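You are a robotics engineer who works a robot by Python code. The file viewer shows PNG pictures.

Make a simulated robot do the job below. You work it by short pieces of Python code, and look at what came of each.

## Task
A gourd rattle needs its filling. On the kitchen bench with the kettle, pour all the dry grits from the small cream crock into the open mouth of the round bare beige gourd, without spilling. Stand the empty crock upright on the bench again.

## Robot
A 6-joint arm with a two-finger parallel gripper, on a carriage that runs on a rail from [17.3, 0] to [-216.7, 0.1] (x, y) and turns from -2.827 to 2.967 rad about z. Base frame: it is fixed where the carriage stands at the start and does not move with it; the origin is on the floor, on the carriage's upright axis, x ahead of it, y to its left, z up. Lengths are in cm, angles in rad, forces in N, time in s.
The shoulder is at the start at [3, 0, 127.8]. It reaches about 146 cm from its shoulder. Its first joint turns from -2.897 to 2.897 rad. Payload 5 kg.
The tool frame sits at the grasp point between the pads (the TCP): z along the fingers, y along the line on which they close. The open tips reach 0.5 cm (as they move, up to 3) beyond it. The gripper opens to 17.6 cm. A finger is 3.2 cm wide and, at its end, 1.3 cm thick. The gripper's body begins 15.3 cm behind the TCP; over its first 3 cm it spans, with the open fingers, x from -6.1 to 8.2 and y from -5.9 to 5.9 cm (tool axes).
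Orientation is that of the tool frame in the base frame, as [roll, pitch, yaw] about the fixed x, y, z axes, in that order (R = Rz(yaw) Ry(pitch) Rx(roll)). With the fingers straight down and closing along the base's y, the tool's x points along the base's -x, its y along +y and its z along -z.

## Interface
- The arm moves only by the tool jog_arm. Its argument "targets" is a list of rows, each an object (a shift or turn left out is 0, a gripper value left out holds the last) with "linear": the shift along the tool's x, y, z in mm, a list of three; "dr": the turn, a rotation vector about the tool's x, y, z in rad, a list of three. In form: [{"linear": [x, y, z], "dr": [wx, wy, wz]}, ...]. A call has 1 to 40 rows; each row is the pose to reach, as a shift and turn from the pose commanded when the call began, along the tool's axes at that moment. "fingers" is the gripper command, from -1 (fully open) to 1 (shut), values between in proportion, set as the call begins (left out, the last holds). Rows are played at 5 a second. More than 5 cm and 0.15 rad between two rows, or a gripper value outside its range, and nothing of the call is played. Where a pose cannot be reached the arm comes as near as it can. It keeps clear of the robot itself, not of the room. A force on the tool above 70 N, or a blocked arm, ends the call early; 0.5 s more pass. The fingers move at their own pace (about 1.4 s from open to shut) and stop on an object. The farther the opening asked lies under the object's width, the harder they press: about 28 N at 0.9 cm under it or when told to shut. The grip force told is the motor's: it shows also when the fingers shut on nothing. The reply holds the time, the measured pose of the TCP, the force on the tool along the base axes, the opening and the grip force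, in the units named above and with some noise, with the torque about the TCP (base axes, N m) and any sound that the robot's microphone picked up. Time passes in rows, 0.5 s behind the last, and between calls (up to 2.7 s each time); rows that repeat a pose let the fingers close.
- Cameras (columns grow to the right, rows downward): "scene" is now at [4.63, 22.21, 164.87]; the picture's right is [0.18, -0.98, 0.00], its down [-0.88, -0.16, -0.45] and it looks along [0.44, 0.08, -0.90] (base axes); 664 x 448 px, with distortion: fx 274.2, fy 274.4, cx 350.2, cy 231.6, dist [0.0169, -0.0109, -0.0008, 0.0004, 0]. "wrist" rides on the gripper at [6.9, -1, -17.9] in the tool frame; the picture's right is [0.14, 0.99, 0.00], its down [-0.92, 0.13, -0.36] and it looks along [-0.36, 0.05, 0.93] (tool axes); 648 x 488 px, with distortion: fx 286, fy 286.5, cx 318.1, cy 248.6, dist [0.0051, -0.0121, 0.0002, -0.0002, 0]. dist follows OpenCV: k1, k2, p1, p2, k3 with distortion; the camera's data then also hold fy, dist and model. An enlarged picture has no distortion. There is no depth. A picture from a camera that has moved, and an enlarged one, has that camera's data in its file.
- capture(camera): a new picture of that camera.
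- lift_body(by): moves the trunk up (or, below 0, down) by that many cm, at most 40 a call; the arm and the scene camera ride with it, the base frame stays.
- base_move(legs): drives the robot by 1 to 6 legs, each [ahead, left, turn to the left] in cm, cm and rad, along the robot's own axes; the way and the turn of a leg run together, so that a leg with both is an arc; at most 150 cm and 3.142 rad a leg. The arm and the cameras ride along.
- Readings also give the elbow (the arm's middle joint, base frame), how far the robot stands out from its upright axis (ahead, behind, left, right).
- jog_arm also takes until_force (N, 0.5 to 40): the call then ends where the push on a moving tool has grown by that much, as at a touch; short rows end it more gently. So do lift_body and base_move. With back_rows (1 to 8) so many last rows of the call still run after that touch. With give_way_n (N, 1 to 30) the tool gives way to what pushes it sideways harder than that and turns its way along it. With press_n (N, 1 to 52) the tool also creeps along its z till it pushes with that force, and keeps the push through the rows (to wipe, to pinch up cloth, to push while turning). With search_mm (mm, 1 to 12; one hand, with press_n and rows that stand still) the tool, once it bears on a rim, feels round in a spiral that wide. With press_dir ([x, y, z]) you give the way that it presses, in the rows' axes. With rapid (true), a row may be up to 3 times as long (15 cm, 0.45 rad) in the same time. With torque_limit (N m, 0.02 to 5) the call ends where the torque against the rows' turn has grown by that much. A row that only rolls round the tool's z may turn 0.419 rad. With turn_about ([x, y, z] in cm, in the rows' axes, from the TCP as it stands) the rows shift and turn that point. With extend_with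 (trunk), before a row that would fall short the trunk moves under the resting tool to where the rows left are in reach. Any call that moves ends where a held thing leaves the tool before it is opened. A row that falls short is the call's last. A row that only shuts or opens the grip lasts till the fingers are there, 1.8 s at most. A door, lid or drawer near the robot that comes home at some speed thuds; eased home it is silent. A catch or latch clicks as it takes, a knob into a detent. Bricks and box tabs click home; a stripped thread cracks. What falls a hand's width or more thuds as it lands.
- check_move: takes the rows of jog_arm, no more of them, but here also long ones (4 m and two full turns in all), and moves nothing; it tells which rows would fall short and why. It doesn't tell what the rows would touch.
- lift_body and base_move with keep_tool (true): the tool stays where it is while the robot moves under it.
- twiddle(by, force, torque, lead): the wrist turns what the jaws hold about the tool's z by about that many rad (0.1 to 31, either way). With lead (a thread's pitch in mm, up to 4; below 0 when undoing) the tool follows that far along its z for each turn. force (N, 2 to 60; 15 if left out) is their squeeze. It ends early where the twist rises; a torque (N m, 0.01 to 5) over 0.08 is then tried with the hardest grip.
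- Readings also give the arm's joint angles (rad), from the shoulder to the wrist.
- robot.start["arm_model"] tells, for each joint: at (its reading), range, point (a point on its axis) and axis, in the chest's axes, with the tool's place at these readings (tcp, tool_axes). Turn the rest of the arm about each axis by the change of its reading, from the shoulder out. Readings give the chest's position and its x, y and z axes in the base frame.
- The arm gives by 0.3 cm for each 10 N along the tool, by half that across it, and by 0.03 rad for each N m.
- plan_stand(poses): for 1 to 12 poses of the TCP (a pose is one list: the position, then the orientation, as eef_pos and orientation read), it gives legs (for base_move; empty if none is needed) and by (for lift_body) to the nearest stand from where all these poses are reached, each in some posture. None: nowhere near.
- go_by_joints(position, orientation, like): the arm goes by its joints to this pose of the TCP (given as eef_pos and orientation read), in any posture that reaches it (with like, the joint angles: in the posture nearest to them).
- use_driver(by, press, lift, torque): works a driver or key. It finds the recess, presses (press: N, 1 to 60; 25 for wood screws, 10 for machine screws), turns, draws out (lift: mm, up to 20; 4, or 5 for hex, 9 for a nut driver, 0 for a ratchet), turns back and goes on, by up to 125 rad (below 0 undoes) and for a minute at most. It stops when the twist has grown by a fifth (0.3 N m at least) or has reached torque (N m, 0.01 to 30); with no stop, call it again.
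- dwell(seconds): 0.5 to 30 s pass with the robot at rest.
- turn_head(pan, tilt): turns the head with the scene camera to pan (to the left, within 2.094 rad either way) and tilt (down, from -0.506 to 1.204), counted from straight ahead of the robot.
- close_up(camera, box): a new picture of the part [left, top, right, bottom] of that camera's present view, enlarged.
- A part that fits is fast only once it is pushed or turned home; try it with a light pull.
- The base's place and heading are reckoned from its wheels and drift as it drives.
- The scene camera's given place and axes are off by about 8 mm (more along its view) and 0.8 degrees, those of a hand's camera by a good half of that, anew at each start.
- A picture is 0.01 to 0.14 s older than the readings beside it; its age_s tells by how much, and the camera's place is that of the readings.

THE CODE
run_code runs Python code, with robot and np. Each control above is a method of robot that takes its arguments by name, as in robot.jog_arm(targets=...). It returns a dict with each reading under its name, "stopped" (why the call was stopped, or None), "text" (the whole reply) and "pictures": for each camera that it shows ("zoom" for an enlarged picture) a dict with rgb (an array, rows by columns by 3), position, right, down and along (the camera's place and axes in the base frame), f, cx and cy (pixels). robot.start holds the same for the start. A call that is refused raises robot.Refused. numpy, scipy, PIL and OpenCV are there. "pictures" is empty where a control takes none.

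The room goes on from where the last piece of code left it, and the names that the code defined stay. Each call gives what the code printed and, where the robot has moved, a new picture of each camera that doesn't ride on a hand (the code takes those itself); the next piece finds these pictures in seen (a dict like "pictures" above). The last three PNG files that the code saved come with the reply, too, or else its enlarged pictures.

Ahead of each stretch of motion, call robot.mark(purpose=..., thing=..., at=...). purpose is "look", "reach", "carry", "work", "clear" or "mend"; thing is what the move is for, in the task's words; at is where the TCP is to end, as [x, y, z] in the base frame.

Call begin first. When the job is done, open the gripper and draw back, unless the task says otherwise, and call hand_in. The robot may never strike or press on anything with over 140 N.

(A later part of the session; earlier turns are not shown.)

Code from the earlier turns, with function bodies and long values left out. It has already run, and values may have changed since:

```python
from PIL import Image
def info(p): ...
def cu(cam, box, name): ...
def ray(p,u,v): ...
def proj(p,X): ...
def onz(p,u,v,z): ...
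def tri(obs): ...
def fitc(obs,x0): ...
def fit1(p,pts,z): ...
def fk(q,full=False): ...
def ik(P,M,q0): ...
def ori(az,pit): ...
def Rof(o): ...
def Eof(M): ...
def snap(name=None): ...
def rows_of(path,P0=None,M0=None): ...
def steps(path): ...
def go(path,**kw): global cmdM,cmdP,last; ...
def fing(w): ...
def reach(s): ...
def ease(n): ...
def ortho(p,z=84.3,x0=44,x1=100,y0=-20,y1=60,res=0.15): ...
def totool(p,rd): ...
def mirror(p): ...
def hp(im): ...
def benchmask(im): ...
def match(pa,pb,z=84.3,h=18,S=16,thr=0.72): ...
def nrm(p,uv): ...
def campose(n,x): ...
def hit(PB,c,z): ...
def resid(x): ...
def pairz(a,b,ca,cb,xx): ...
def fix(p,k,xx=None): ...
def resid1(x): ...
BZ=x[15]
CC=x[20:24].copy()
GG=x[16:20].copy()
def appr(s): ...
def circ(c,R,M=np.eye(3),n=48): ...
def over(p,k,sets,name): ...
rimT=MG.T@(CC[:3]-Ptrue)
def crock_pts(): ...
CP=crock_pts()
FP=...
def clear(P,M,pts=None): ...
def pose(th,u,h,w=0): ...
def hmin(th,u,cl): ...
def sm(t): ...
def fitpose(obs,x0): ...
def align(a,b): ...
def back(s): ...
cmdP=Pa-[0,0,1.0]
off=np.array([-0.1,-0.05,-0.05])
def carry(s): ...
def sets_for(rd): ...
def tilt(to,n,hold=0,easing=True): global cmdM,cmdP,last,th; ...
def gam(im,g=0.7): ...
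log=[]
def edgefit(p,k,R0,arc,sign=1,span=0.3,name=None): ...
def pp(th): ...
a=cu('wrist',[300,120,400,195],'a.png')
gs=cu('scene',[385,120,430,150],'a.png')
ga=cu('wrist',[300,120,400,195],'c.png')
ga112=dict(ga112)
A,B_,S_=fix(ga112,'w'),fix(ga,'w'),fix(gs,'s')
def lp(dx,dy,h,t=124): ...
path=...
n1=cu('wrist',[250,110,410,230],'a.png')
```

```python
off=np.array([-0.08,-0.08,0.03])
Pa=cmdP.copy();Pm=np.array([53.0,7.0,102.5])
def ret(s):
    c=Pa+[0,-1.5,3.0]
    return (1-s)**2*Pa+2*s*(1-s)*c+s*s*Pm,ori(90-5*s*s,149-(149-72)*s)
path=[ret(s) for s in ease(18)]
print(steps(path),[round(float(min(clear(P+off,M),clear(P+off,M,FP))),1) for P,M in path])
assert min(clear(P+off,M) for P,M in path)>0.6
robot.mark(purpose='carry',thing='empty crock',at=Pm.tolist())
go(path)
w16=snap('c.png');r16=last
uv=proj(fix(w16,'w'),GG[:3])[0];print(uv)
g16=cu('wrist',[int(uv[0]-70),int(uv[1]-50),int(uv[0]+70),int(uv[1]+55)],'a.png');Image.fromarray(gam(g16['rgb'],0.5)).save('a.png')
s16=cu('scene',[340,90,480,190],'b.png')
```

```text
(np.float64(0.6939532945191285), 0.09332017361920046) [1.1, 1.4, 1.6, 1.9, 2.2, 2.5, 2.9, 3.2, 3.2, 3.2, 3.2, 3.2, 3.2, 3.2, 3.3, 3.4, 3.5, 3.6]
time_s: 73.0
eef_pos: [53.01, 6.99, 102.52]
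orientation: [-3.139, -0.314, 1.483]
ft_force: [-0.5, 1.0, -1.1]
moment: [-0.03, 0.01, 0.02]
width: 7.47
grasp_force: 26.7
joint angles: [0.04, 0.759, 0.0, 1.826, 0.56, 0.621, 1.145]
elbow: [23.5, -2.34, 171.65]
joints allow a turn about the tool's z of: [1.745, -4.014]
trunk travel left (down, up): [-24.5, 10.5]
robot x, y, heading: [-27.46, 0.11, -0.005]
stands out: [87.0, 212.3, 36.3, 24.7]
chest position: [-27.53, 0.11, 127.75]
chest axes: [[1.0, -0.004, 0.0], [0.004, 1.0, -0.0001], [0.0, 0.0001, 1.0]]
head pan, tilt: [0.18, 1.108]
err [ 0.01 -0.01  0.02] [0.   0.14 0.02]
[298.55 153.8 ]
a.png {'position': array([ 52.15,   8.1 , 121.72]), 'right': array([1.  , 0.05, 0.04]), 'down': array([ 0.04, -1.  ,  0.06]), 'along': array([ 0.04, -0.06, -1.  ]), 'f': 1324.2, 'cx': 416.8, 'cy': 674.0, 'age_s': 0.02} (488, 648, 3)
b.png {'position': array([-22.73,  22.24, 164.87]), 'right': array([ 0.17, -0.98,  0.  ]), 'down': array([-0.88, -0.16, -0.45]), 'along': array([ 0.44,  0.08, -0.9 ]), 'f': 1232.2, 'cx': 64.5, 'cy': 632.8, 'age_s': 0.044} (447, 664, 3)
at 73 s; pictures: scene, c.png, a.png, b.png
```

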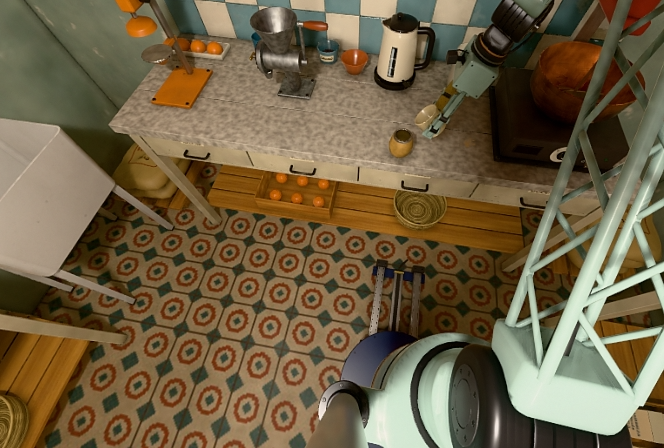

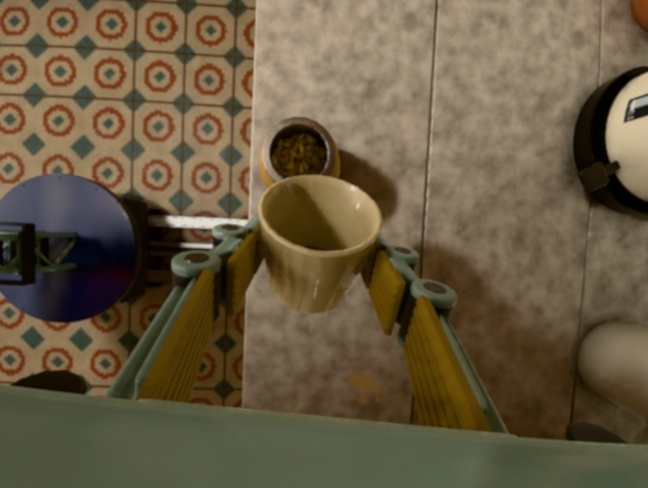

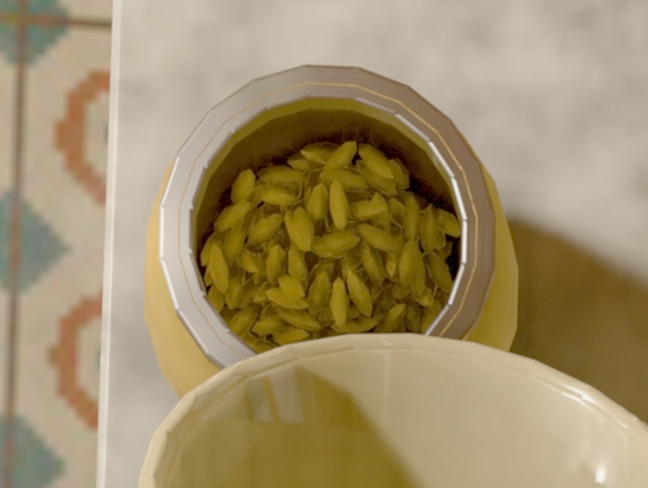

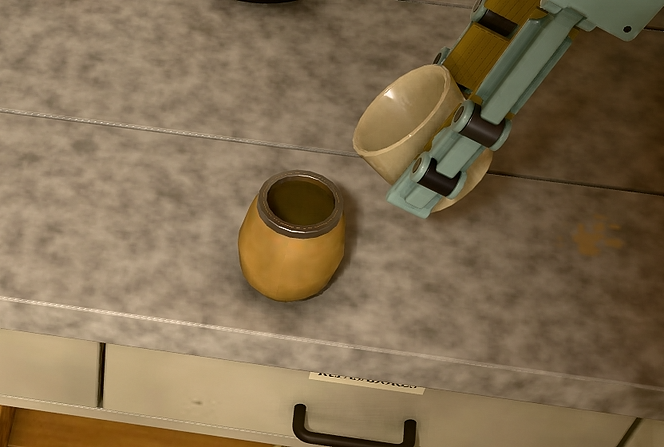

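```python
Mf=ori(45,25);Pf=CC[:3]-Mf@rimT-off
Pa=cmdP.copy();Ph=Pf+[0,0,0.9]
def down(s):
    c1=Pa+[4,-3.5,-0.5];c2=Ph+[-0.5,-0.5,5.5]
    P=(1-s)**3*Pa+3*s*(1-s)**2*c1+3*s*s*(1-s)*c2+s**3*Ph
    k=1-(1-min(1,s/0.92))**1.4
    return P,ori(85-40*k,72-47*k)
path=[down(s) for s in ease(16)]
print(steps(path),[round(float(min(clear(P+off,M),clear(P+off,M,FP))),1) for P,M in path],[round(float((CP@M.T+P+off)[:,2].min()-BZ),1) for P,M in path])
assert min(clear(P+off,M,FP) for P,M in path)>2
robot.mark(purpose='carry',thing='empty crock',at=Pf.tolist())
go(path)
assert abs(last['width']-7.47)<0.1
Pa=cmdP.copy()
go([(Pa-[0,0,d],Mf) for d in (0.35,0.6,0.8,0.95,1.1,1.25,1.4)],until_force=2.5)
c17=cu('wrist',[220,165,420,320],'a.png');s17=cu('scene',[380,95,480,165],'b.png')
```

```text
(np.float64(1.444072513221916), 0.10224295089162883) [3.9, 4.2, 4.5, 4.2, 4.0, 3.9, 4.0, 4.4, 4.8, 5.3, 5.9, 6.3, 6.5, 6.6, 6.7, 6.7] [9.3, 9.2, 9.0, 8.7, 8.4, 8.0, 7.5, 6.9, 6.3, 5.5, 4.7, 3.9, 3.1, 2.3, 1.5, 0.9]
time_s: 76.6
eef_pos: [65.29, 4.5, 92.32]
orientation: [-3.138, -1.134, 0.781]
ft_force: [0.2, 0.0, -0.9]
moment: [0.0, 0.02, 0.01]
width: 7.47
grasp_force: 26.9
joint angles: [0.237, 1.11, 0.0, 1.909, 2.065, 1.073, 0.12]
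elbow: [33.76, -14.63, 152.59]
joints allow a turn about the tool's z of: [2.793, -3.142]
trunk travel left (down, up): [-24.5, 10.5]
robot x, y, heading: [-27.46, 0.11, -0.005]
stands out: [98.6, 212.3, 36.3, 24.7]
chest position: [-27.51, 0.1, 127.75]
chest axes: [[1.0, -0.0041, -0.0002], [0.0041, 1.0, 0.0], [0.0002, 0.0, 1.0]]
head pan, tilt: [0.18, 1.108]
err [-0.02 -0.08 -0.03] [ 0.04  0.08 -0.07]
time_s: 78.1
eef_pos: [65.2, 4.57, 91.61]
orientation: [-3.139, -1.131, 0.78]
ft_force: [0.2, -0.3, -1.1]
moment: [-0.02, 0.06, 0.0]
width: 7.47
grasp_force: 27.2
joint angles: [0.236, 1.121, 0.0, 1.904, 2.066, 1.073, 0.115]
elbow: [34.33, -14.38, 151.85]
joints allow a turn about the tool's z of: [2.793, -3.142]
trunk travel left (down, up): [-24.5, 10.5]
robot x, y, heading: [-27.46, 0.11, -0.005]
stands out: [98.5, 212.3, 36.3, 24.7]
chest position: [-27.52, 0.1, 127.75]
chest axes: [[1.0, -0.0041, 0.0], [0.0041, 1.0, 0.0], [0.0, 0.0, 1.0]]
head pan, tilt: [0.18, 1.108]
stopped in row 5: the force on the tool changed by as much as was asked; the commanded pose now lies on the row's line, as far along as the tool got
err [0. 0. 0.] [0. 0. 0.]
a.png {'position': array([ 55.05,  -4.07, 105.46]), 'right': array([ 0.74, -0.66,  0.12]), 'down': array([-0.42, -0.6 , -0.68]), 'along': array([ 0.52,  0.45, -0.72]), 'f': 901.7, 'cx': 317.9, 'cy': 262.9, 'age_s': 0.041} (488, 648, 3)
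b.png {'position': array([-22.73,  22.23, 164.87]), 'right': array([ 0.17, -0.98,  0.  ]), 'down': array([-0.88, -0.16, -0.45]), 'along': array([ 0.44,  0.08, -0.9 ]), 'f': 1760.9, 'cx': -177.8, 'cy': 872.0, 'age_s': 0.032} (447, 664, 3)
at 78 s; pictures: scene, a.png, b.png
```

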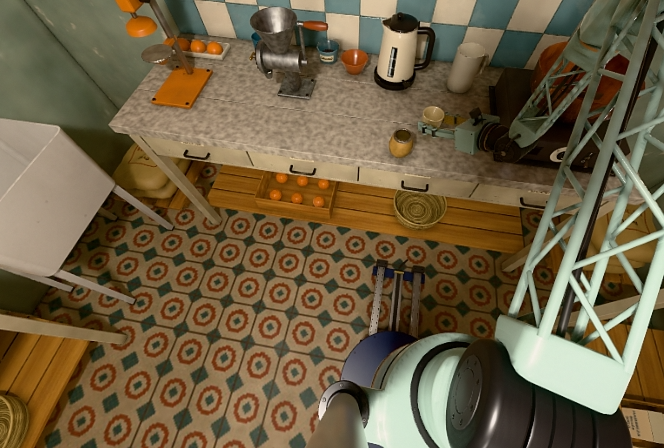

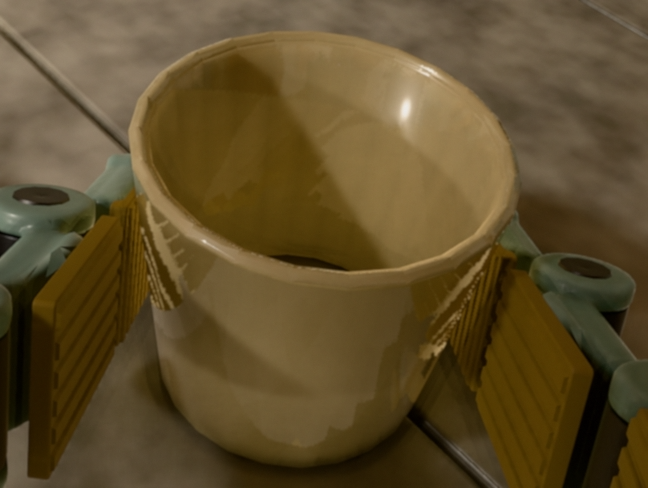

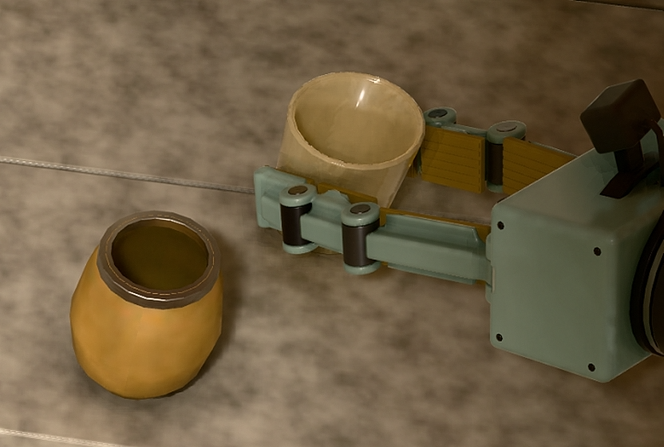

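```python
cmdM=Mf.copy();Pa=cmdP.copy();Pend=np.array([59.5,-1.2,108.0])
def away(s):
    c=Pa-Mf[:,2]*7+[0,0,2]
    return (1-s)**2*Pa+2*s*(1-s)*c+s*s*Pend,ori(45,25+33*sm((s-0.25)/0.75))
path=[(Pa,Mf)]*3+[away(s) for s in ease(13)]
print(steps(path))
robot.mark(purpose='clear',thing='empty crock',at=Pend.tolist())
go(path,fingers=fing(12.5))
w18=snap('c.png')
uv=proj(fix(w18,'w'),CC[:3]-[0,0,2])[0]
a=cu('wrist',[int(uv[0]-80),int(uv[1]-60),int(uv[0]+80),int(uv[1]+60)],'a.png');Image.fromarray(gam(a['rgb'],0.6)).save('a.png')
b=cu('scene',[350,90,480,180],'b.png')
```

```text
(np.float64(1.8038161606050664), 0.10779655502245818)
time_s: 82.6
eef_pos: [59.58, -1.2, 108.1]
orientation: [-3.139, -0.561, 0.776]
ft_force: [0.1, -0.1, 0.9]
moment: [0.0, 0.04, -0.02]
width: 12.44
grasp_force: 0.0
joint angles: [0.187, 0.698, 0.0, 1.916, 1.211, 0.49, 1.086]
elbow: [19.82, -8.57, 174.76]
joints allow a turn about the tool's z of: [1.92, -4.014]
trunk travel left (down, up): [-24.5, 10.5]
robot x, y, heading: [-27.46, 0.11, -0.005]
stands out: [94.1, 212.3, 36.3, 24.7]
chest position: [-27.51, 0.1, 127.75]
chest axes: [[1.0, -0.004, -0.0001], [0.004, 1.0, 0.0], [0.0001, 0.0, 1.0]]
head pan, tilt: [0.18, 1.108]
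err [0.08 0.   0.1 ] [ 0.19 -0.01 -0.46]
a.png {'position': array([ 56.19,  -3.14, 127.  ]), 'right': array([ 0.78, -0.62,  0.07]), 'down': array([-0.6 , -0.78, -0.18]), 'along': array([ 0.17,  0.1 , -0.98]), 'f': 1158.6, 'cx': 344.5, 'cy': 407.7, 'age_s': 0.017} (488, 648, 3)
b.png {'position': array([-22.71,  22.23, 164.87]), 'right': array([ 0.17, -0.98,  0.  ]), 'down': array([-0.88, -0.16, -0.45]), 'along': array([ 0.44,  0.08, -0.9 ]), 'f': 1369.2, 'cx': 9.9, 'cy': 703.2, 'age_s': 0.041} (447, 664, 3)
at 83 s; pictures: scene, c.png, a.png, b.png
```

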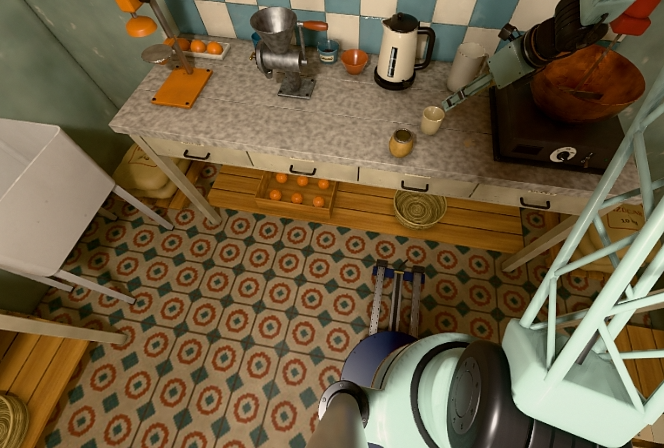

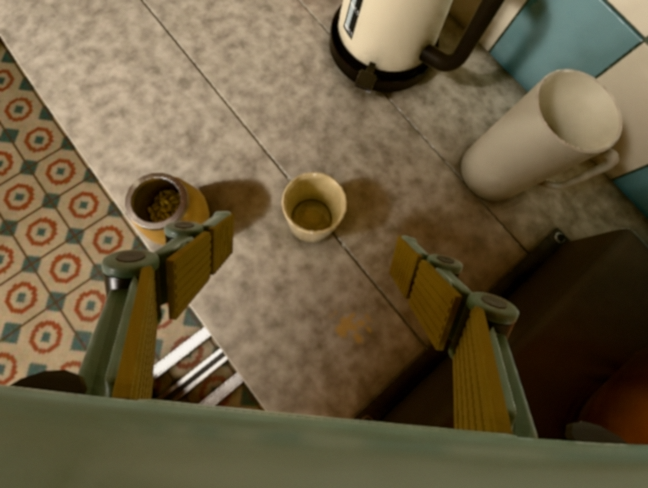

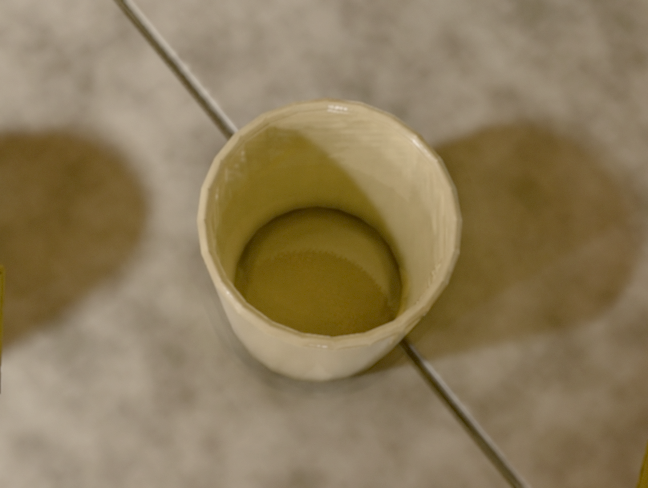

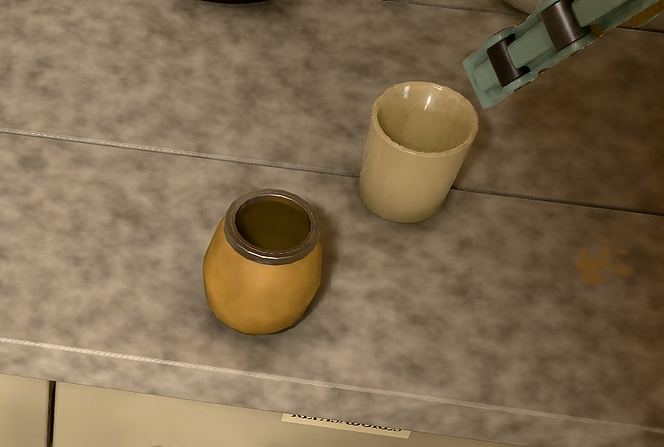

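```python
a=cu('wrist',[90,100,290,250],'a.png')
b=cu('scene',[330,165,470,265],'b.png')
c=cu('scene',[330,240,470,340],'c.png')
```

```text
a.png {'position': array([ 56.19,  -3.14, 127.  ]), 'right': array([ 0.78, -0.62,  0.07]), 'down': array([-0.6 , -0.78, -0.18]), 'along': array([ 0.17,  0.1 , -0.98]), 'f': 921.2, 'cx': 738.4, 'cy': 481.7, 'age_s': 0.017} (488, 648, 3)
b.png {'position': array([-22.71,  22.23, 164.87]), 'right': array([ 0.17, -0.98,  0.  ]), 'down': array([-0.88, -0.16, -0.45]), 'along': array([ 0.44,  0.08, -0.9 ]), 'f': 1226.8, 'cx': 109.8, 'cy': 297.3, 'age_s': 0.041} (447, 664, 3)
c.png {'position': array([-22.71,  22.23, 164.87]), 'right': array([ 0.17, -0.98,  0.  ]), 'down': array([-0.88, -0.16, -0.45]), 'along': array([ 0.44,  0.08, -0.9 ]), 'f': 1227.8, 'cx': 109.6, 'cy': -37.7, 'age_s': 0.041} (447, 664, 3)
at 83 s; pictures: a.png, b.png, c.png
```

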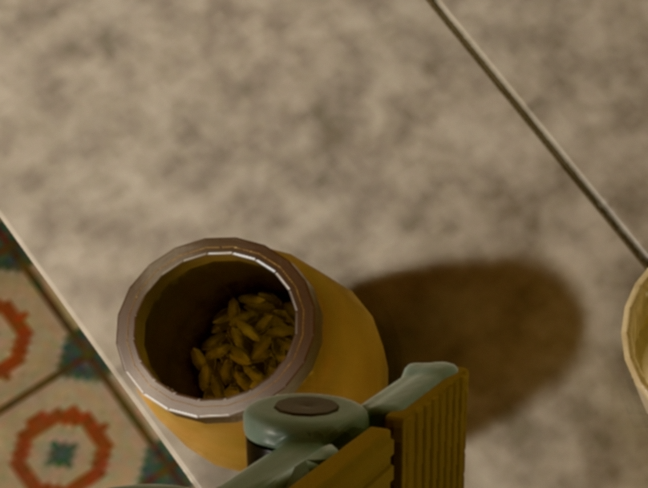

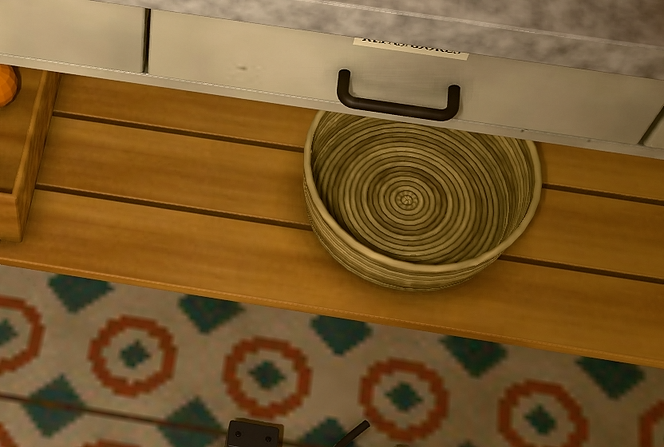

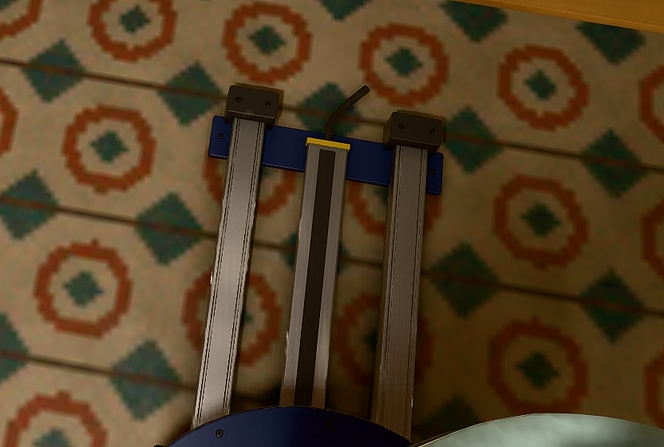

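Request:
hand_in()

```text
Handed in.
```

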